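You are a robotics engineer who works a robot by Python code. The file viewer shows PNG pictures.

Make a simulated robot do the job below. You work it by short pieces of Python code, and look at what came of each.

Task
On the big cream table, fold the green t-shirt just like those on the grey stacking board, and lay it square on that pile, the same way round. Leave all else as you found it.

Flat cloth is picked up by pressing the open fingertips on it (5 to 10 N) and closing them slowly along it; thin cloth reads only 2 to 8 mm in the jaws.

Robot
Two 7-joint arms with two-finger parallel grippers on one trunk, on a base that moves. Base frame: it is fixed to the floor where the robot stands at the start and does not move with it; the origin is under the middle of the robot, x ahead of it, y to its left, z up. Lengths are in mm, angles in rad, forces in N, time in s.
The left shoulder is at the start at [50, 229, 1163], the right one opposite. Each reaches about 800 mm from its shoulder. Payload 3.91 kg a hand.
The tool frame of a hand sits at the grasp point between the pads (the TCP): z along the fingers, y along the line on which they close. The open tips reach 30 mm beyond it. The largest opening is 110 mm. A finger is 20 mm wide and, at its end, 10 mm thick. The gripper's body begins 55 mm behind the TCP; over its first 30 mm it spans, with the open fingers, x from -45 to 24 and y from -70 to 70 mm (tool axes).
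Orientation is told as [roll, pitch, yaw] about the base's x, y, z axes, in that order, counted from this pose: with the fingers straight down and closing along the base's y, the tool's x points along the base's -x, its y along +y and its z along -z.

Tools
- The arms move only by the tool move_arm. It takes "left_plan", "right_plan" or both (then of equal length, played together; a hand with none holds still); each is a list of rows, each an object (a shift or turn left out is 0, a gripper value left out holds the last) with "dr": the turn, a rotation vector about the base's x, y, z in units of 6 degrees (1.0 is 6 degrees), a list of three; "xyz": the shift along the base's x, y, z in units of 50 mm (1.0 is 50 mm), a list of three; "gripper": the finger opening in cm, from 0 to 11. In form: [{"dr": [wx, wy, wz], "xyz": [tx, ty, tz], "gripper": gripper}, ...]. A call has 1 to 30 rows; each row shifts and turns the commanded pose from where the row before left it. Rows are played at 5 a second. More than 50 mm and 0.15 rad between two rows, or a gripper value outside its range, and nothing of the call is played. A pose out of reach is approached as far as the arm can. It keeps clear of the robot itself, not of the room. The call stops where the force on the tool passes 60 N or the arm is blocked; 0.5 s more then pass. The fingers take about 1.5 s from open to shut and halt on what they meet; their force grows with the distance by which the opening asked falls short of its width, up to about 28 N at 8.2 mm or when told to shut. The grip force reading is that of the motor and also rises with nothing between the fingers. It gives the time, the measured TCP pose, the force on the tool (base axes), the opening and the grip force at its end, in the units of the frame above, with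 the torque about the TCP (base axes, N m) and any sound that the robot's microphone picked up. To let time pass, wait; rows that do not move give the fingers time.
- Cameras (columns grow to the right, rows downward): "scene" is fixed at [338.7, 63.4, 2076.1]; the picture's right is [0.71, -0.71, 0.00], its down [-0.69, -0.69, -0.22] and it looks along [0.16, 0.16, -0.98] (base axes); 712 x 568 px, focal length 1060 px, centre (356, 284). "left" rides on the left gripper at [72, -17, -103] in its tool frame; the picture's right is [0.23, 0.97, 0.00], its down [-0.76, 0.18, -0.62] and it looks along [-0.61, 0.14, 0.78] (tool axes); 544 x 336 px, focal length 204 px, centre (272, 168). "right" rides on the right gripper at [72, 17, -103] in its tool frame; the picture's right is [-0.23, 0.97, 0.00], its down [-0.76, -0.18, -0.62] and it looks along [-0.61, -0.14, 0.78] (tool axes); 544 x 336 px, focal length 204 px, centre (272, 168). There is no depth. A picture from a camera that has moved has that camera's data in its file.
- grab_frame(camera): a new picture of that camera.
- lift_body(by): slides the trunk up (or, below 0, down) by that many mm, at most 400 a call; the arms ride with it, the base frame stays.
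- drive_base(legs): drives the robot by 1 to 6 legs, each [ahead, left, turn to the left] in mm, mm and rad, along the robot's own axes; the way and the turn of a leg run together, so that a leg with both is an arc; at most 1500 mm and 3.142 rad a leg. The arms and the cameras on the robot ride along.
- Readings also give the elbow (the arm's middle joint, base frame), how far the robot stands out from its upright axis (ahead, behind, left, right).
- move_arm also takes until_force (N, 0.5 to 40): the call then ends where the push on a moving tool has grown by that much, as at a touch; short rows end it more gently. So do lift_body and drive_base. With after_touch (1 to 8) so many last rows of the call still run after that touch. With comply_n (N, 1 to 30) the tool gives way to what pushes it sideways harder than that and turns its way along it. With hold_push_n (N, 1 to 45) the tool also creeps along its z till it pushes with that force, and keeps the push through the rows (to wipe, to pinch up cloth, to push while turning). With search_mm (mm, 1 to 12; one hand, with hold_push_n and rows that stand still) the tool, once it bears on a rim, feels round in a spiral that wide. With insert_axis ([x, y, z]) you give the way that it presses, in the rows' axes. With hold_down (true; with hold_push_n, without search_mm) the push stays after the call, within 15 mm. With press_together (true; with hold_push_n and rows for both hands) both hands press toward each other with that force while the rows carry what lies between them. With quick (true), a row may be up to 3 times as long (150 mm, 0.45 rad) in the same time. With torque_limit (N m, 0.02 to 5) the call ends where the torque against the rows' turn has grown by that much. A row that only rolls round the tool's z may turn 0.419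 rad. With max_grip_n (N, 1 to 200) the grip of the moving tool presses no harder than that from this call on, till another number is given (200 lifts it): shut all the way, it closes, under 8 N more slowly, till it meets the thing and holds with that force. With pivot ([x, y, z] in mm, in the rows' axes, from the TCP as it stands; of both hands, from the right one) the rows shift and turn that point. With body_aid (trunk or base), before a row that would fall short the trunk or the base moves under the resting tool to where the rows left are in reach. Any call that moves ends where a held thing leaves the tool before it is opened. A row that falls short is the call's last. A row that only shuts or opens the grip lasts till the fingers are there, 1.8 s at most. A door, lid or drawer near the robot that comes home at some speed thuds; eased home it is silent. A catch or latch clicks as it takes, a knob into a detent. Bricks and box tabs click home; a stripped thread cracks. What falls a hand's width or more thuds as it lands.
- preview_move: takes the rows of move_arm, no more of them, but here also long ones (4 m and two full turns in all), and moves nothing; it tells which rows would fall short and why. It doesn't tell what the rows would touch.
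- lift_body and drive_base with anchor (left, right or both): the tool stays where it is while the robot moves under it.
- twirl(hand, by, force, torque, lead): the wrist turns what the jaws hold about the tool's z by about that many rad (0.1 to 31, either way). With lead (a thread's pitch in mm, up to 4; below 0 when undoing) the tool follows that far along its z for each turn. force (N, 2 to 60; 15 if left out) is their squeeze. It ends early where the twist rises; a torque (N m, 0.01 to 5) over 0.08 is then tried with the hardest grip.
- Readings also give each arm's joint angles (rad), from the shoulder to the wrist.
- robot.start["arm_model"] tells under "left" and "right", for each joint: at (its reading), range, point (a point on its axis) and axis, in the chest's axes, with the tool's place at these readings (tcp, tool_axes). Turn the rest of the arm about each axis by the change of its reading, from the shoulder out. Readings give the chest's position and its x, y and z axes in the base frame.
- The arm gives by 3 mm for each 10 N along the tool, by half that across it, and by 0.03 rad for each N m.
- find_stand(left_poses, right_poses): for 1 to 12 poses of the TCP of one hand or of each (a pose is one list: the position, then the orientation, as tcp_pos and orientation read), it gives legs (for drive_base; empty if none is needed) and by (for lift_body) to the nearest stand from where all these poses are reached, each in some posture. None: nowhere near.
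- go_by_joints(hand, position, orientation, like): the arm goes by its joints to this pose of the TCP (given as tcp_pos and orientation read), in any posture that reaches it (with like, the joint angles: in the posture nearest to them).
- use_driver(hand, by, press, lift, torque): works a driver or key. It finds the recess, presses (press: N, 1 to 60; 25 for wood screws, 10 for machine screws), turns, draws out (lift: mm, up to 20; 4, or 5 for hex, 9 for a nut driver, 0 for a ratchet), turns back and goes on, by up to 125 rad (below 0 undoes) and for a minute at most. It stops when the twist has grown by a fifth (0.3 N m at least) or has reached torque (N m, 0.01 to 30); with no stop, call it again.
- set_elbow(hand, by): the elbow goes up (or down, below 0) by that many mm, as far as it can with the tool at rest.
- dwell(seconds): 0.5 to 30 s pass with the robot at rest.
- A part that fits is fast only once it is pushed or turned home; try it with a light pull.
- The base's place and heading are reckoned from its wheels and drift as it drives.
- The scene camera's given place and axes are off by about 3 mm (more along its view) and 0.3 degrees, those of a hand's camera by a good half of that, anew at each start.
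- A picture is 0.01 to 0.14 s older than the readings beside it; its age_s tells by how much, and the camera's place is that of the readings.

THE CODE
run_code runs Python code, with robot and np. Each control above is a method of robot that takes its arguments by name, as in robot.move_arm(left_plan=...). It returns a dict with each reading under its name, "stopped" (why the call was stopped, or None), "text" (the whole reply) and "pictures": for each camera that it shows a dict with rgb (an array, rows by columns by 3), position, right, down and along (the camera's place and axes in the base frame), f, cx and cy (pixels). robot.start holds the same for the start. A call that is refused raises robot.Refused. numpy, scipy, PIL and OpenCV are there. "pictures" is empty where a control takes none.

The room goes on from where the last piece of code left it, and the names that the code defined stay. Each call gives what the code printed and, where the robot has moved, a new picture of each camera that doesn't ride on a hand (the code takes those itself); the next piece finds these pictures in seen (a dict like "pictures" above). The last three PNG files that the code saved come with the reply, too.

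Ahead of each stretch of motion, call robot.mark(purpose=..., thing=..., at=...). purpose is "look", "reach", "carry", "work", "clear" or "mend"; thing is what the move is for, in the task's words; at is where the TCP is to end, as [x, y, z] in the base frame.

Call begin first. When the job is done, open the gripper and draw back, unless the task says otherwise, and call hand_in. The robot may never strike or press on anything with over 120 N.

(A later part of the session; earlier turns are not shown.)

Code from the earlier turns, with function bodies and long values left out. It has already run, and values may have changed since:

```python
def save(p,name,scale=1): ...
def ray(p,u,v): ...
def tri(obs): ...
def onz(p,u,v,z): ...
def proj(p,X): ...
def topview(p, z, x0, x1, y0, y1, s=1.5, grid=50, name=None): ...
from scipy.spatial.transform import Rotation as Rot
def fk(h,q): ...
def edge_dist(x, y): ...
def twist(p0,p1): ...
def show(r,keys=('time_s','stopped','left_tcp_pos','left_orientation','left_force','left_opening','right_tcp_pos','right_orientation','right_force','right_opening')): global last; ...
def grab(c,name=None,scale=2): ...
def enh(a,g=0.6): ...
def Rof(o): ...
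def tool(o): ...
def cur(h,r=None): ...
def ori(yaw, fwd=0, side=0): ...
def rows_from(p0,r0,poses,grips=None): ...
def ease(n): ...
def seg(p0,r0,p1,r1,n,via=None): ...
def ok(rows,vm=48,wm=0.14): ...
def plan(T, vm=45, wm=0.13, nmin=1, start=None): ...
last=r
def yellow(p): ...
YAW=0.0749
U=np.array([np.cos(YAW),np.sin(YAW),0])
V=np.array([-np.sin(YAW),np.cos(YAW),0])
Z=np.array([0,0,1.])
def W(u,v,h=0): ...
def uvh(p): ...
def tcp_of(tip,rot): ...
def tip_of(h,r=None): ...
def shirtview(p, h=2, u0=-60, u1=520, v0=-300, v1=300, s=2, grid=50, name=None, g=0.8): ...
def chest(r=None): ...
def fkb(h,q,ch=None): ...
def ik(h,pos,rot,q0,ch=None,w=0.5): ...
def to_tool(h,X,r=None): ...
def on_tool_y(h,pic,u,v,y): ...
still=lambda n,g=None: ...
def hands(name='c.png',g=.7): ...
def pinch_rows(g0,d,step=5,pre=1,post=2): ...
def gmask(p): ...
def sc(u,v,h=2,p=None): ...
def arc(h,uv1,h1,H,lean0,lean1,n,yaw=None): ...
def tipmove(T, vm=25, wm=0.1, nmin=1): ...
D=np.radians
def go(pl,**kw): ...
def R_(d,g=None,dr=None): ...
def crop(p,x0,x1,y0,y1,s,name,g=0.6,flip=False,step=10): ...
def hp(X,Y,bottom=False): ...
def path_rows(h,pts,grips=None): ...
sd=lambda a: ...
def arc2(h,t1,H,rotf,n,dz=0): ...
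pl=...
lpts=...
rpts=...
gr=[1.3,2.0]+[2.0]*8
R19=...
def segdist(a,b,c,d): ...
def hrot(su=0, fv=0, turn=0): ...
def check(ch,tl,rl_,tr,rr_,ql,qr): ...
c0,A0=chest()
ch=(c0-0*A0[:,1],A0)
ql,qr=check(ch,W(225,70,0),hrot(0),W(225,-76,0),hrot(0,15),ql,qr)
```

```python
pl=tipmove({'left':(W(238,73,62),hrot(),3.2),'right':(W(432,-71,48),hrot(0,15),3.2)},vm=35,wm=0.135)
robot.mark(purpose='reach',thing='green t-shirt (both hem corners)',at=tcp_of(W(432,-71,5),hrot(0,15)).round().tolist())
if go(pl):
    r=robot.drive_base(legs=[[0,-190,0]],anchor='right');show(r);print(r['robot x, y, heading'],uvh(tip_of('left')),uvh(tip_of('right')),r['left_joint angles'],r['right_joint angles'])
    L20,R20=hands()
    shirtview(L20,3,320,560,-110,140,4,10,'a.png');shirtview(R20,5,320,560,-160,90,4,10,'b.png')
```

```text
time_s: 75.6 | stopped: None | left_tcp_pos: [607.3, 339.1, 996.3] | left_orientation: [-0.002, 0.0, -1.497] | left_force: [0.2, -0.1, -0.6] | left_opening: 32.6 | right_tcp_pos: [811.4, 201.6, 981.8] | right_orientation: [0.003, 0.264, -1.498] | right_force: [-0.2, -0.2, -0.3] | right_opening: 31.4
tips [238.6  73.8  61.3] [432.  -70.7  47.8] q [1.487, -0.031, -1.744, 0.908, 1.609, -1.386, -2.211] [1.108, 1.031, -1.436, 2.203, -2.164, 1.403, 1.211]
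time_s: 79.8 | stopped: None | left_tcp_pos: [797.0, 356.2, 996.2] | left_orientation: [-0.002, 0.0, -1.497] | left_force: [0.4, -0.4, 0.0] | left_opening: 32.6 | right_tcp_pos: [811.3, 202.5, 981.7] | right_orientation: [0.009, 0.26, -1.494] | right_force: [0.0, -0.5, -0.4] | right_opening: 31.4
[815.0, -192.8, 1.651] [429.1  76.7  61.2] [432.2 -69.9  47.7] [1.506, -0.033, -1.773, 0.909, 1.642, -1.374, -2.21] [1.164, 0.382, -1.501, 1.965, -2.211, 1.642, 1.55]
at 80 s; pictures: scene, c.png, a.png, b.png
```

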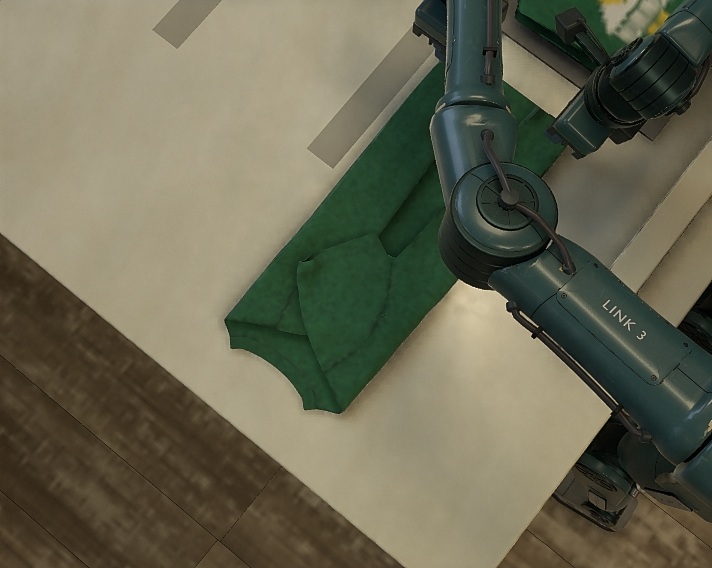

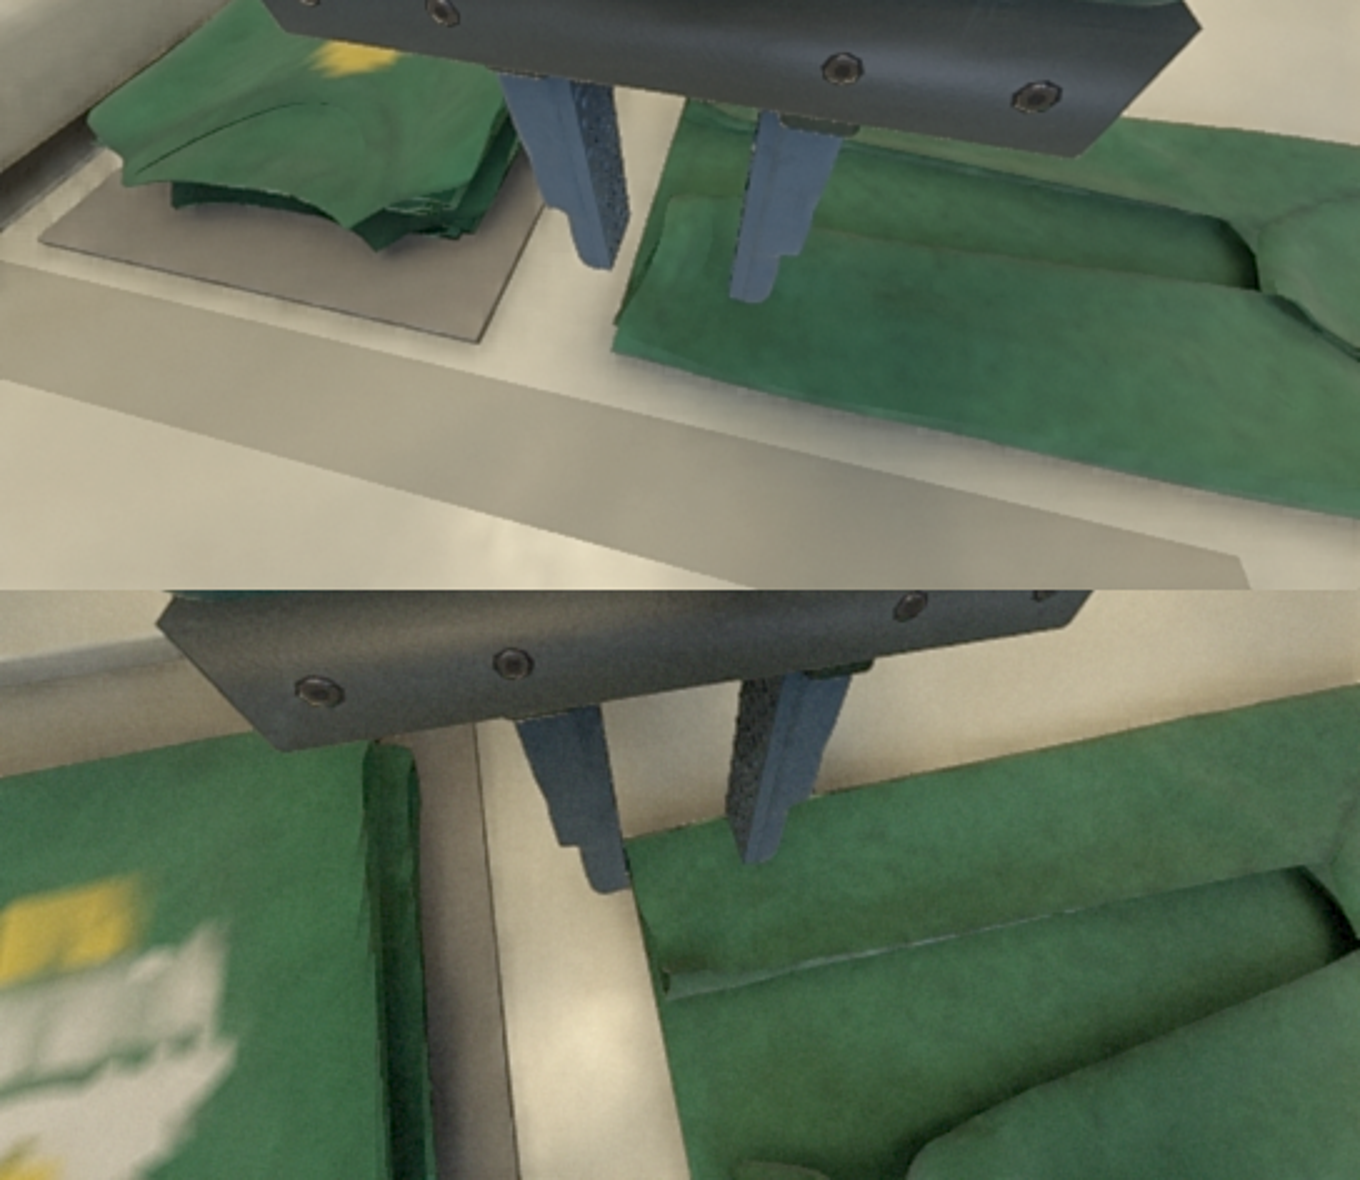

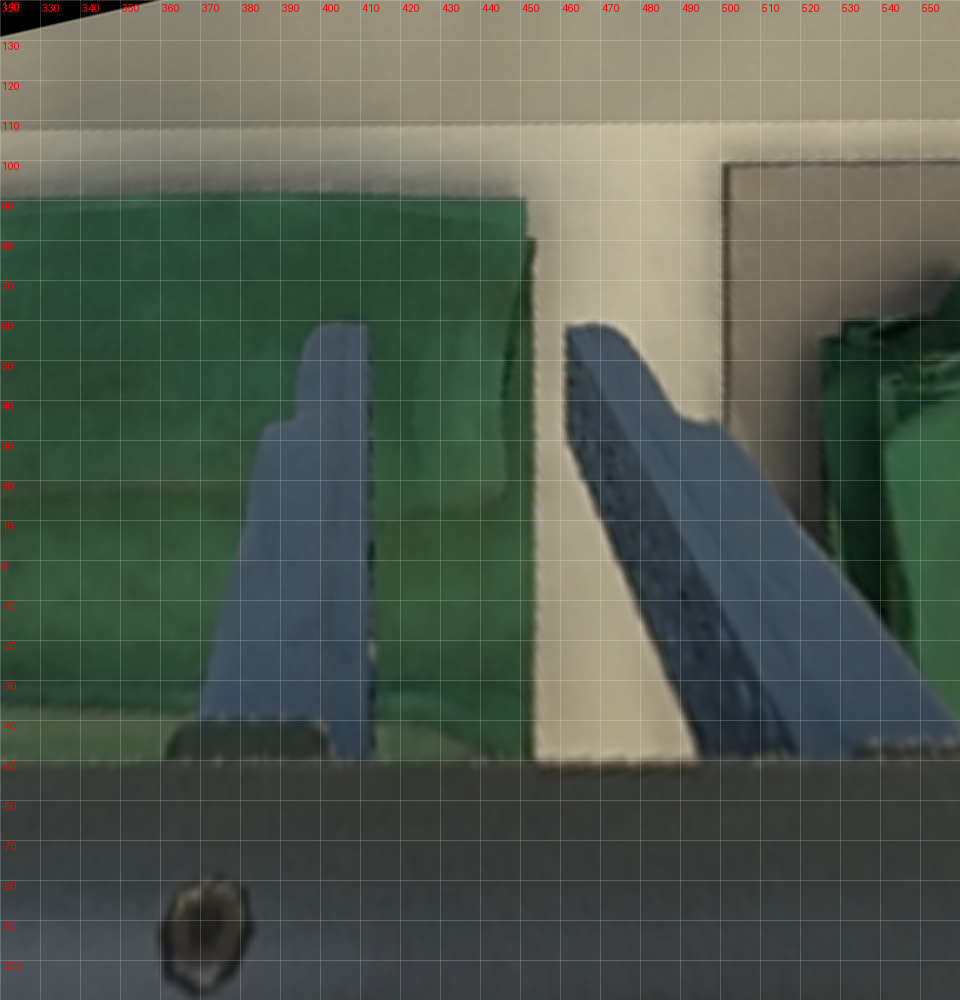

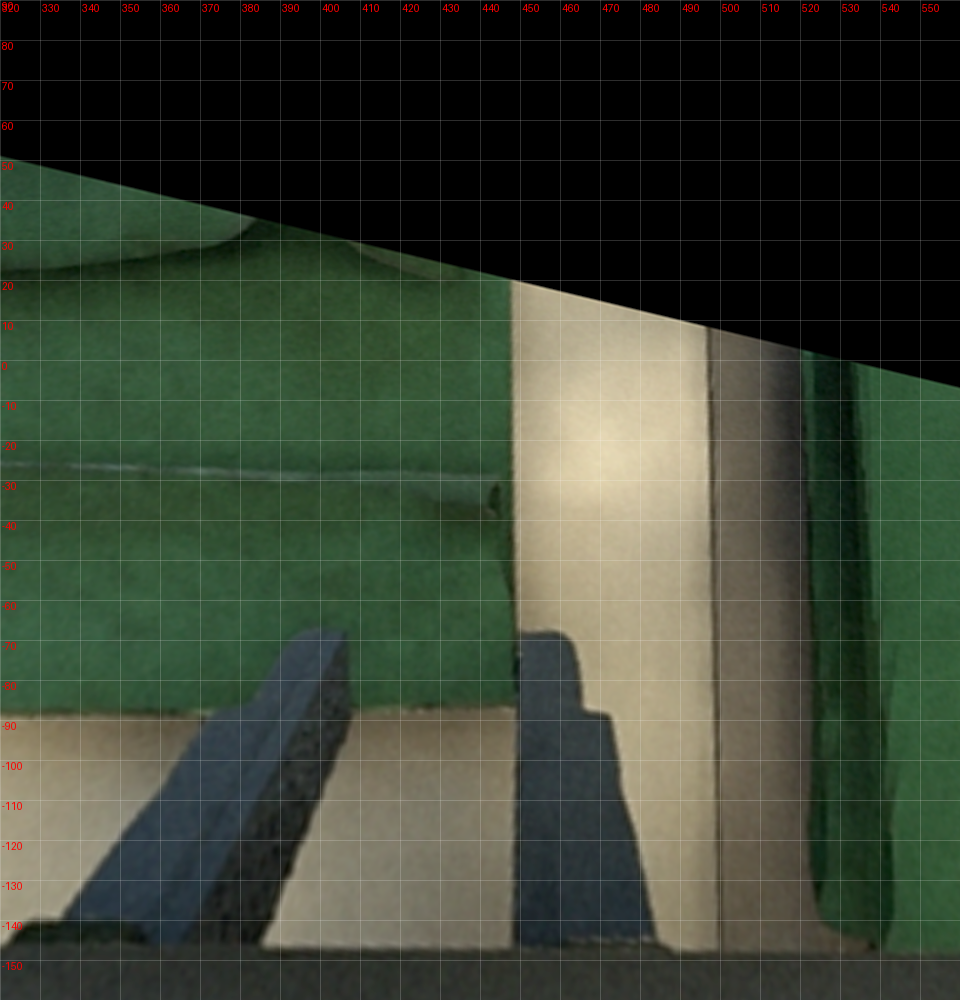

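```python
pl=tipmove({'left':(W(430,72,9),hrot(),3.2),'right':(W(427.5,-67,15),hrot(0,15),3.2)},vm=16)
robot.mark(purpose='reach',thing='green t-shirt (both hem corners)',at=tcp_of(W(427.5,-67,5),hrot(0,15)).round().tolist())
go(pl)
r=robot.move_arm(left_plan=still(6),right_plan=still(6),hold_push_n=7,insert_axis=[0,0,-1]);show(r);print(uvh(tip_of('left')),uvh(tip_of('right')))
L21,R21=hands('a.png')
if min(r['left_force'][2],r['right_force'][2])>3:
    robot.mark(purpose='work',thing='green t-shirt (pinch up the hem)',at=last['right_tcp_pos'])
    lp=still(1)+[R_(-U*d,g) for g,d in zip((27,22,17,12,7,0),(3.5,2.5,2.5,2.5,2,0.5))]+still(2)
    r=robot.move_arm(left_plan=lp,right_plan=lp,hold_push_n=7,insert_axis=[0,0,-1]);show(r);print(uvh(tip_of('left')),uvh(tip_of('right')))
    L22,R22=hands()
```

```text
time_s: 81.1 | stopped: None | left_tcp_pos: [798.0, 351.4, 943.5] | left_orientation: [0.0, -0.002, -1.5] | left_force: [0.2, 0.0, -0.1] | left_opening: 32.6 | right_tcp_pos: [806.8, 205.3, 948.3] | right_orientation: [-0.004, 0.26, -1.498] | right_force: [0.1, -0.4, -0.3] | right_opening: 31.4
tips [429.8  71.8   8.5] [427.5 -66.8  14.3] q [1.405, -0.059, -1.794, 0.852, 1.585, -1.302, -2.227] [1.114, 0.374, -1.541, 1.908, -2.279, 1.569, 1.536]
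time_s: 82.8 | stopped: None | left_tcp_pos: [798.5, 351.5, 934.7] | left_orientation: [0.0, 0.005, -1.499] | left_force: [0.2, -0.2, 5.7] | left_opening: 32.2 | right_tcp_pos: [806.3, 205.4, 940.8] | right_orientation: [-0.003, 0.263, -1.499] | right_force: [0.7, 0.2, 7.2] | right_opening: 31.4
[ 4.303e+02  7.210e+01 -3.000e-01] [427.1 -66.6   6.8]
time_s: 85.5 | stopped: None | left_tcp_pos: [784.8, 350.8, 934.8] | left_orientation: [0.0, 0.003, -1.492] | left_force: [0.8, -1.1, 6.7] | left_opening: 3.3 | right_tcp_pos: [792.2, 203.8, 940.3] | right_orientation: [-0.005, 0.265, -1.498] | right_force: [1.0, -0.9, 8.0] | right_opening: 2.2
[ 4.166e+02  7.230e+01 -2.000e-01] [412.8 -67.1   6.3]
at 86 s; pictures: scene, a.png, c.png
```

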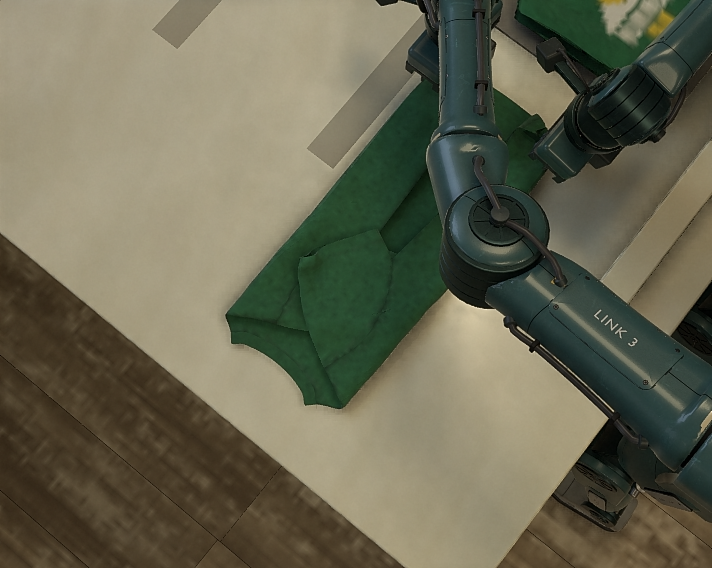

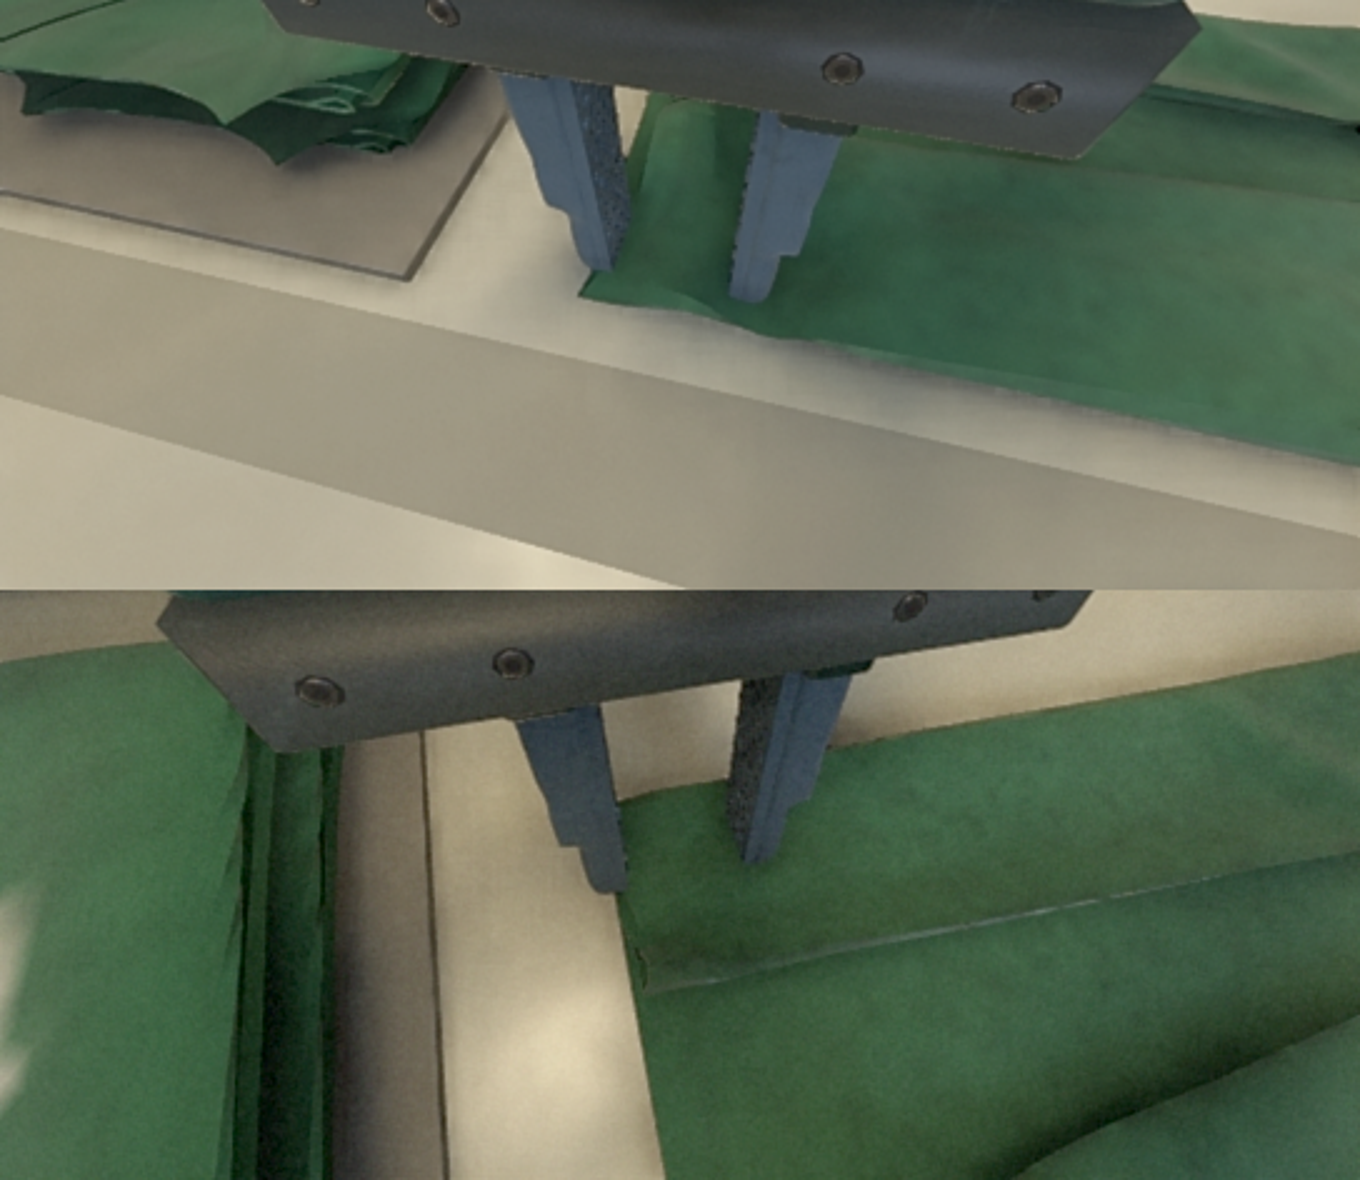

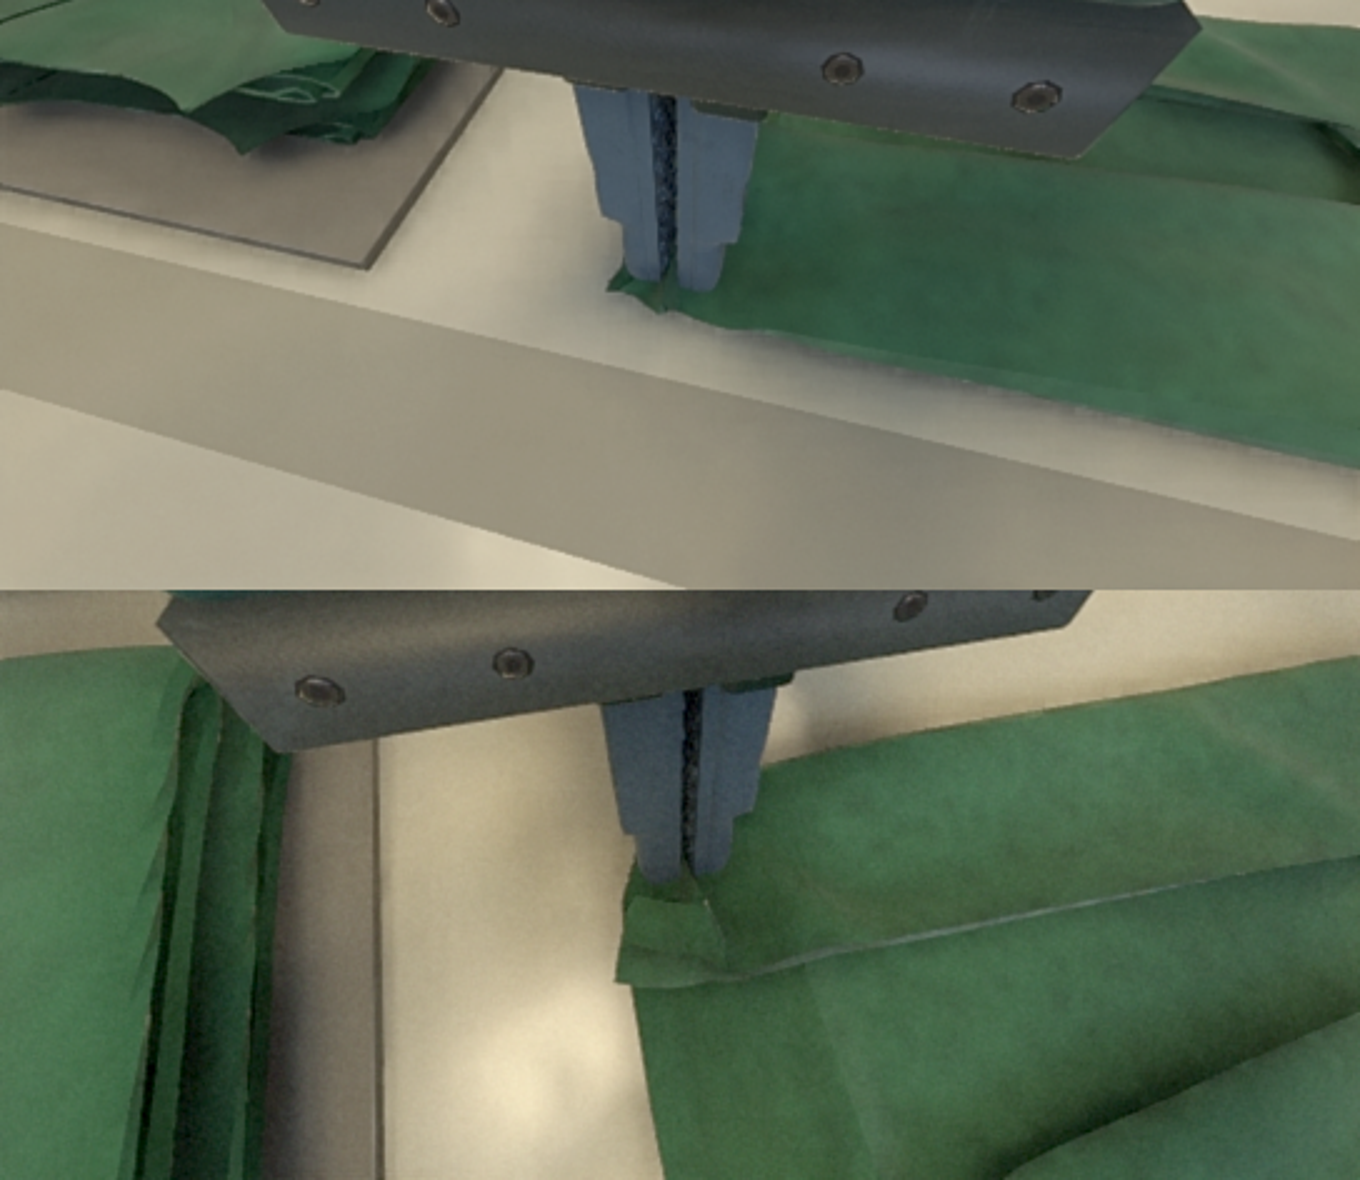

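```python
pl=tipmove({'left':(W(352,71,88+4),hrot(14),None,W(400,72,50)),'right':(W(348,-68.5,94+4),hrot(14,15),None,W(396,-67,56))},vm=20)
robot.mark(purpose='work',thing='green t-shirt (fold hem up to the shoulders)',at=tcp_of(W(72,-74,25),hrot(25,15)).round().tolist())
if go(pl):
    S12=grab('scene');shirtview(S12,6,v0=-200,v1=200,name='top.png')
    L23,R23=hands()
```

```text
time_s: 87.6 | stopped: None | left_tcp_pos: [712.7, 343.9, 1022.7] | left_orientation: [0.244, -0.004, -1.499] | left_force: [0.3, -0.1, -0.2] | left_opening: 3.3 | right_tcp_pos: [721.4, 196.7, 1027.8] | right_orientation: [0.257, 0.249, -1.433] | right_force: [0.0, -0.2, -0.5] | right_opening: 2.2
tips [351.4  70.6  88.6] [349.  -69.1  94.7] q [1.482, 0.38, -1.627, 1.283, 1.679, -1.278, -2.281] [1.457, -0.054, -1.658, 1.606, -1.92, 1.765, 1.634]
at 88 s; pictures: scene, top.png, c.png
```

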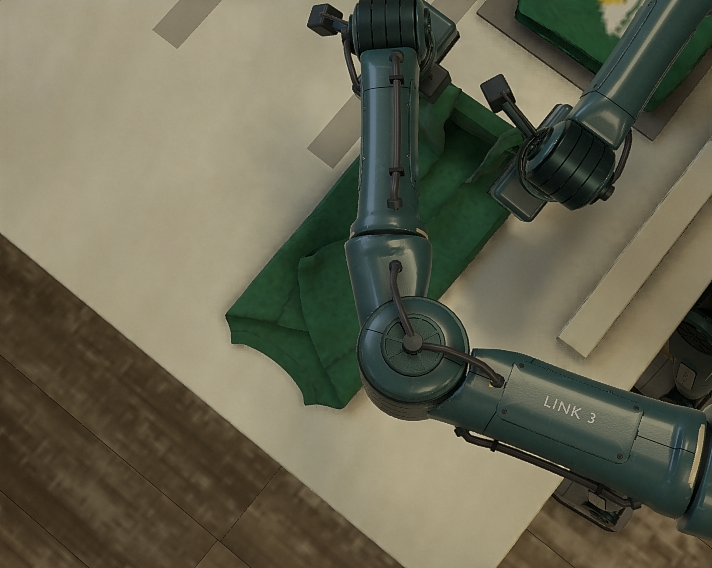

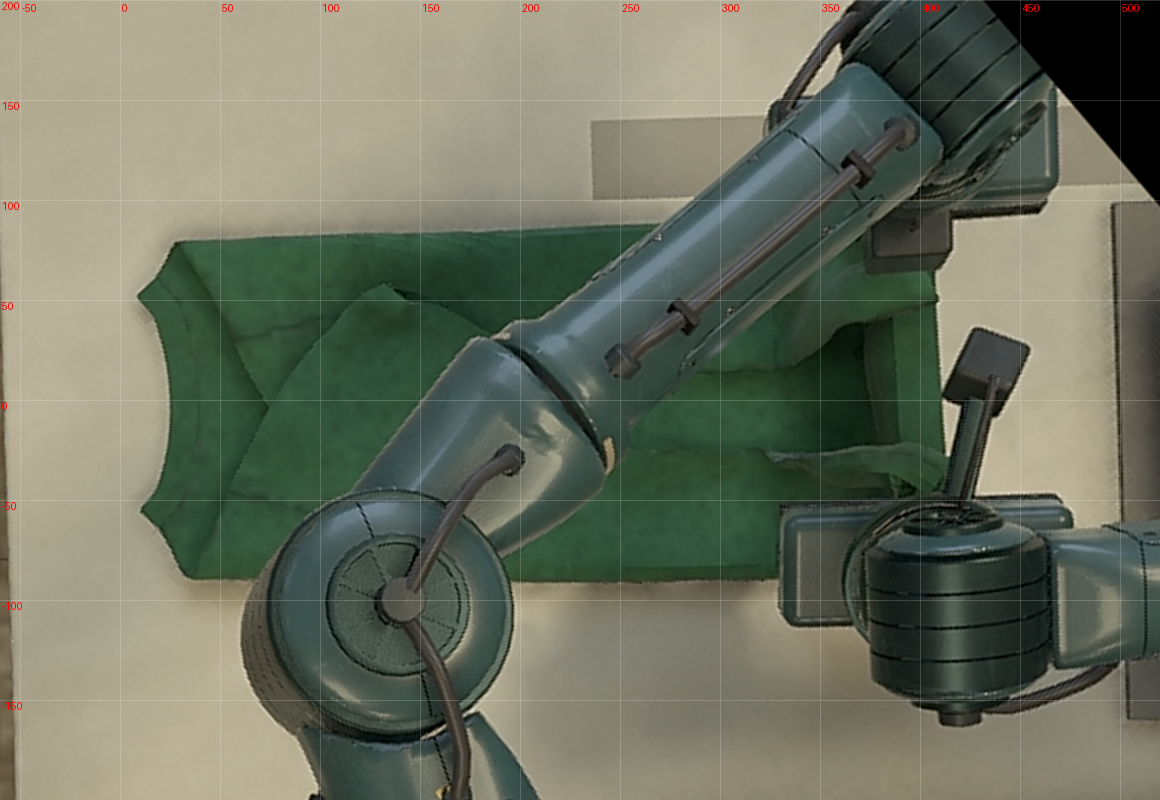

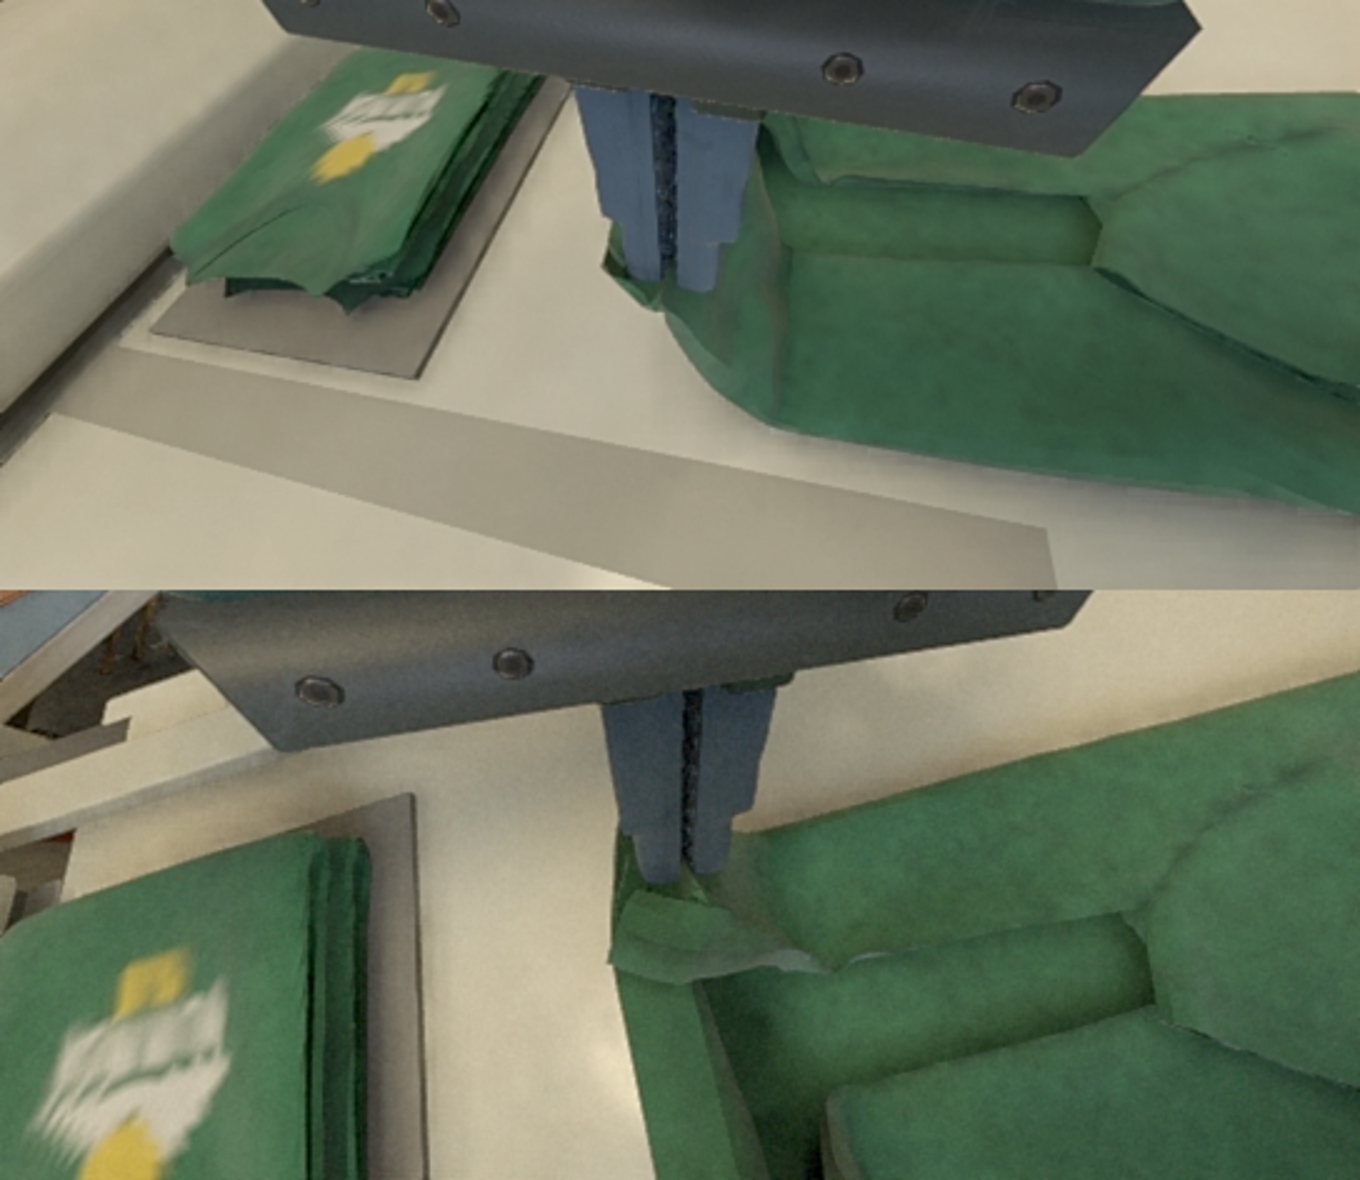

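```python
c1,A1=chest()
for d in (180,195,215):
    print(d);ql=np.array(last['left_joint angles']);qr=np.array(last['right_joint angles'])
    ch=(c1+d*A1[:,1],A1)
    ql,qr=check(ch,W(79,66,22),hrot(20),W(77,-74,28),hrot(20,15),ql,qr)
    ql,qr=check(ch,W(10,66,22),hrot(0),W(10,-74,28),hrot(0,15),ql,qr)
    ql,qr=check(ch,W(228,68,0),hrot(0),W(228,-72,0),hrot(0,15),ql,qr)
print(uvh(W(351,70)+195*A1[:,1]))
```

```text
180
[ 1.33  0.62 -1.61  1.31  1.72 -1.13 -2.54] 0.0 [ 1.15 -0.35 -1.57  1.17 -2.29  1.82  1.45] 17.9 arm gap 141 elbows [ 219.   65. 1203.] [ 713.  110. 1151.]
[ 1.44  0.61 -1.75  1.33  1.52 -1.3  -2.42] 0.0 [ 1.17 -0.35 -1.57  1.18 -2.23  1.5   1.55] 13.2 arm gap 141 elbows [ 221.   72. 1228.] [ 713.  113. 1158.]
[ 1.37  0.02 -1.74  0.94  1.51 -1.31 -2.21] 0.0 [ 1.15  0.31 -1.63  1.85 -2.27  1.51  1.6 ] 0.0 arm gap 155 elbows [ 391.  127. 1203.] [ 911.  143. 1144.]
195
[ 1.33  0.59 -1.61  1.3   1.71 -1.13 -2.51] 0.0 [ 1.14 -0.35 -1.57  1.16 -2.29  1.85  1.44] 7.0 arm gap 134 elbows [ 212.   69. 1202.] [ 699.  108. 1150.]
[ 1.44  0.58 -1.75  1.32  1.52 -1.3  -2.39] 0.0 [ 1.18 -0.35 -1.57  1.17 -2.23  1.54  1.54] 2.4 arm gap 134 elbows [ 214.   77. 1228.] [ 698.  112. 1158.]
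[ 1.37 -0.03 -1.74  0.88  1.52 -1.31 -2.22] 0.0 [ 1.15  0.36 -1.62  1.89 -2.27  1.51  1.58] 0.0 arm gap 154 elbows [ 392.  126. 1202.] [ 911.  138. 1144.]
215
[ 1.33  0.55 -1.62  1.3   1.69 -1.12 -2.47] 0.0 [ 1.34 -0.33 -1.79  1.21 -1.99  1.71  1.56] 0.0 arm gap 131 elbows [ 203.   75. 1201.] [ 682.  126. 1197.]
[ 1.44  0.53 -1.76  1.31  1.52 -1.3  -2.35] 0.0 [ 1.3  -0.3  -1.7   1.26 -2.07  1.46  1.63] 0.0 arm gap 136 elbows [ 206.   82. 1228.] [ 692.  128. 1186.]
[ 1.36 -0.1  -1.75  0.8   1.53 -1.32 -2.23] 0.0 [ 1.31  0.4  -1.8   1.93 -2.19  1.38  1.66] 0.0 arm gap 152 elbows [ 395.  123. 1201.] [ 904.  149. 1187.]
[156.   68.1   0. ]
at 88 s; pictures: none, as the robot has not moved
```

```python
r=robot.drive_base(legs=[[0,222,0]]);show(r);print(r['robot x, y, heading'],uvh(tip_of('left')),uvh(tip_of('right')))
S13=grab('scene');shirtview(S13,6,v0=-200,v1=200,name='top.png')
L24,R24=hands()
```

```text
time_s: 90.3 | stopped: None | left_tcp_pos: [500.4, 327.4, 1022.8] | left_orientation: [0.243, -0.003, -1.505] | left_force: [0.5, 0.3, 0.0] | left_opening: 3.3 | right_tcp_pos: [508.2, 180.5, 1027.4] | right_orientation: [0.255, 0.25, -1.436] | right_force: [0.0, -0.3, -0.4] | right_opening: 2.2
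[595.5, -208.1, 1.646] [138.4  70.   88.7] [135.1 -69.3  94.3]
at 90 s; pictures: scene, top.png, c.png
```

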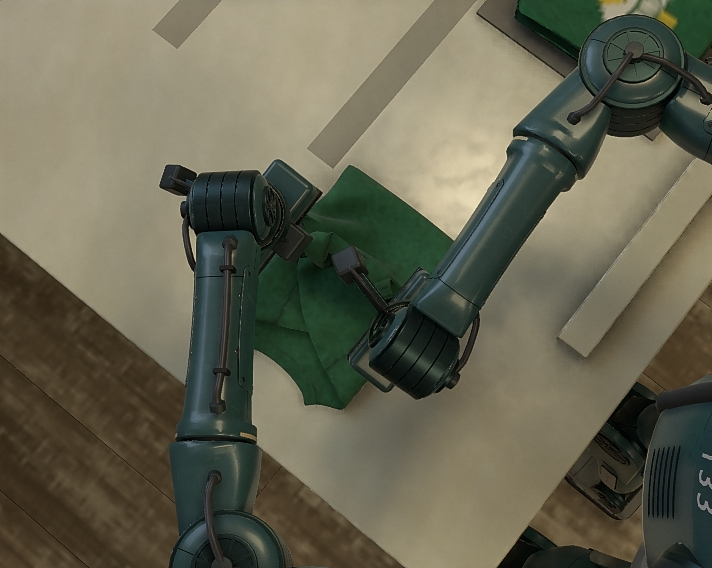

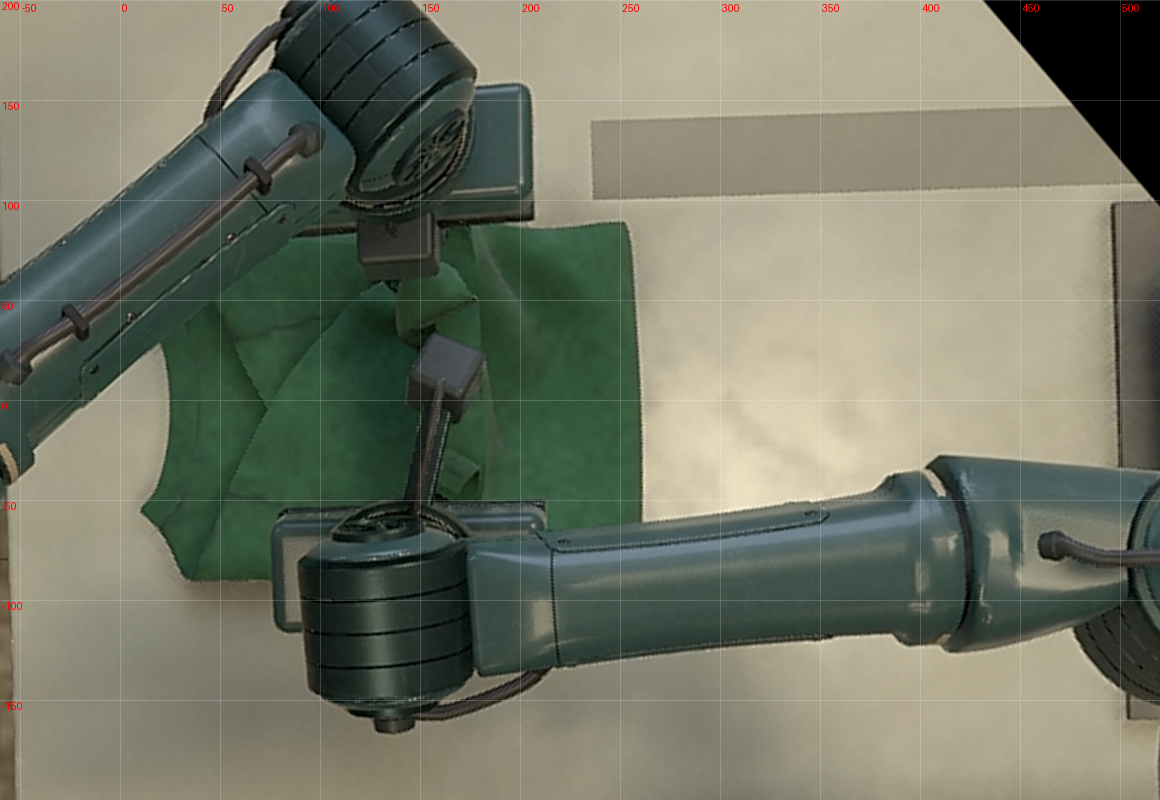

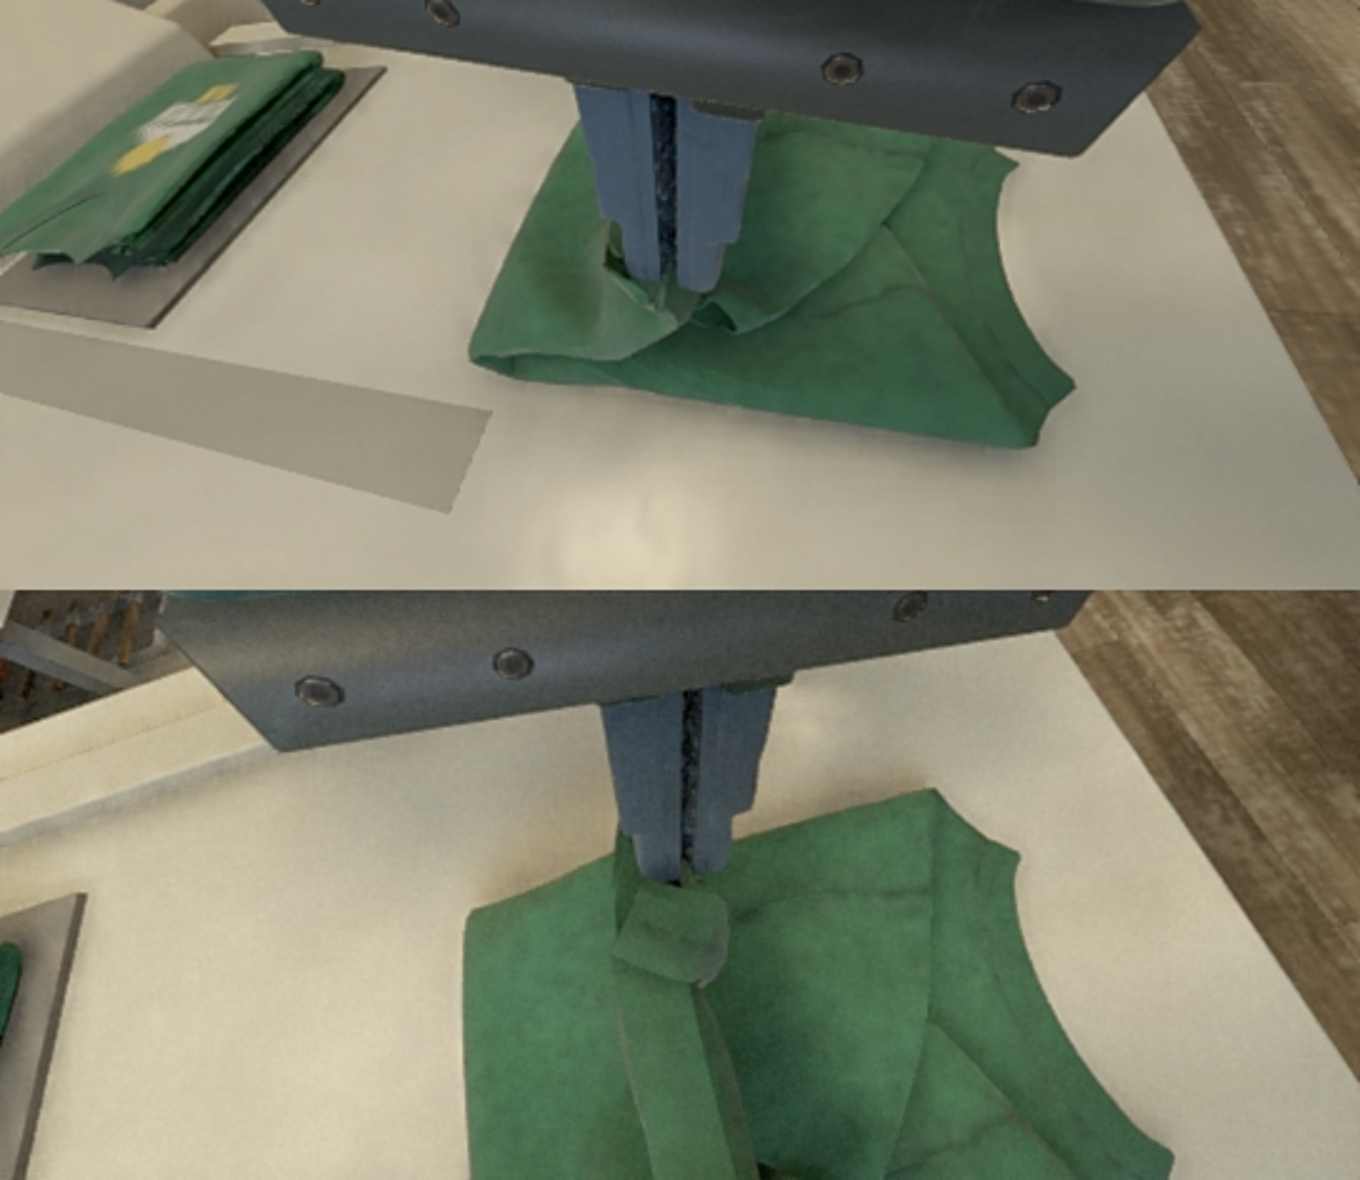

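```python
for lean in (24,20,16,12):
    pl=tipmove({'left':(W(80,66,25),hrot(lean),None,W(100,68,66)),'right':(W(79,-73,31),hrot(lean,15),None,W(98,-71,72))},vm=16)
    pv=robot.preview_move(**pl)['text'];print(lean,pv)
    if pv.startswith('every'):break
if go(pl):
    S14=grab('scene');shirtview(S14,12,u1=340,v0=-150,v1=150,s=3,grid=20,name='top.png')
    L25,R25=hands()
```

```text
24 every row is in reach
time_s: 92.6 | stopped: None | left_tcp_pos: [436.8, 318.5, 957.1] | left_orientation: [0.415, -0.002, -1.499] | left_force: [0.5, -0.2, -0.2] | left_opening: 3.3 | right_tcp_pos: [447.0, 171.5, 962.9] | right_orientation: [0.434, 0.239, -1.386] | right_force: [0.0, -0.1, -0.1] | right_opening: 2.2
tips [79.2 66.  24.6] [ 78.1 -73.5  31.5] q [1.293, 0.579, -1.562, 1.306, 1.724, -1.11, -2.517] [1.384, -0.394, -1.857, 1.143, -1.906, 1.724, 1.538]
at 93 s; pictures: scene, top.png, c.png
```

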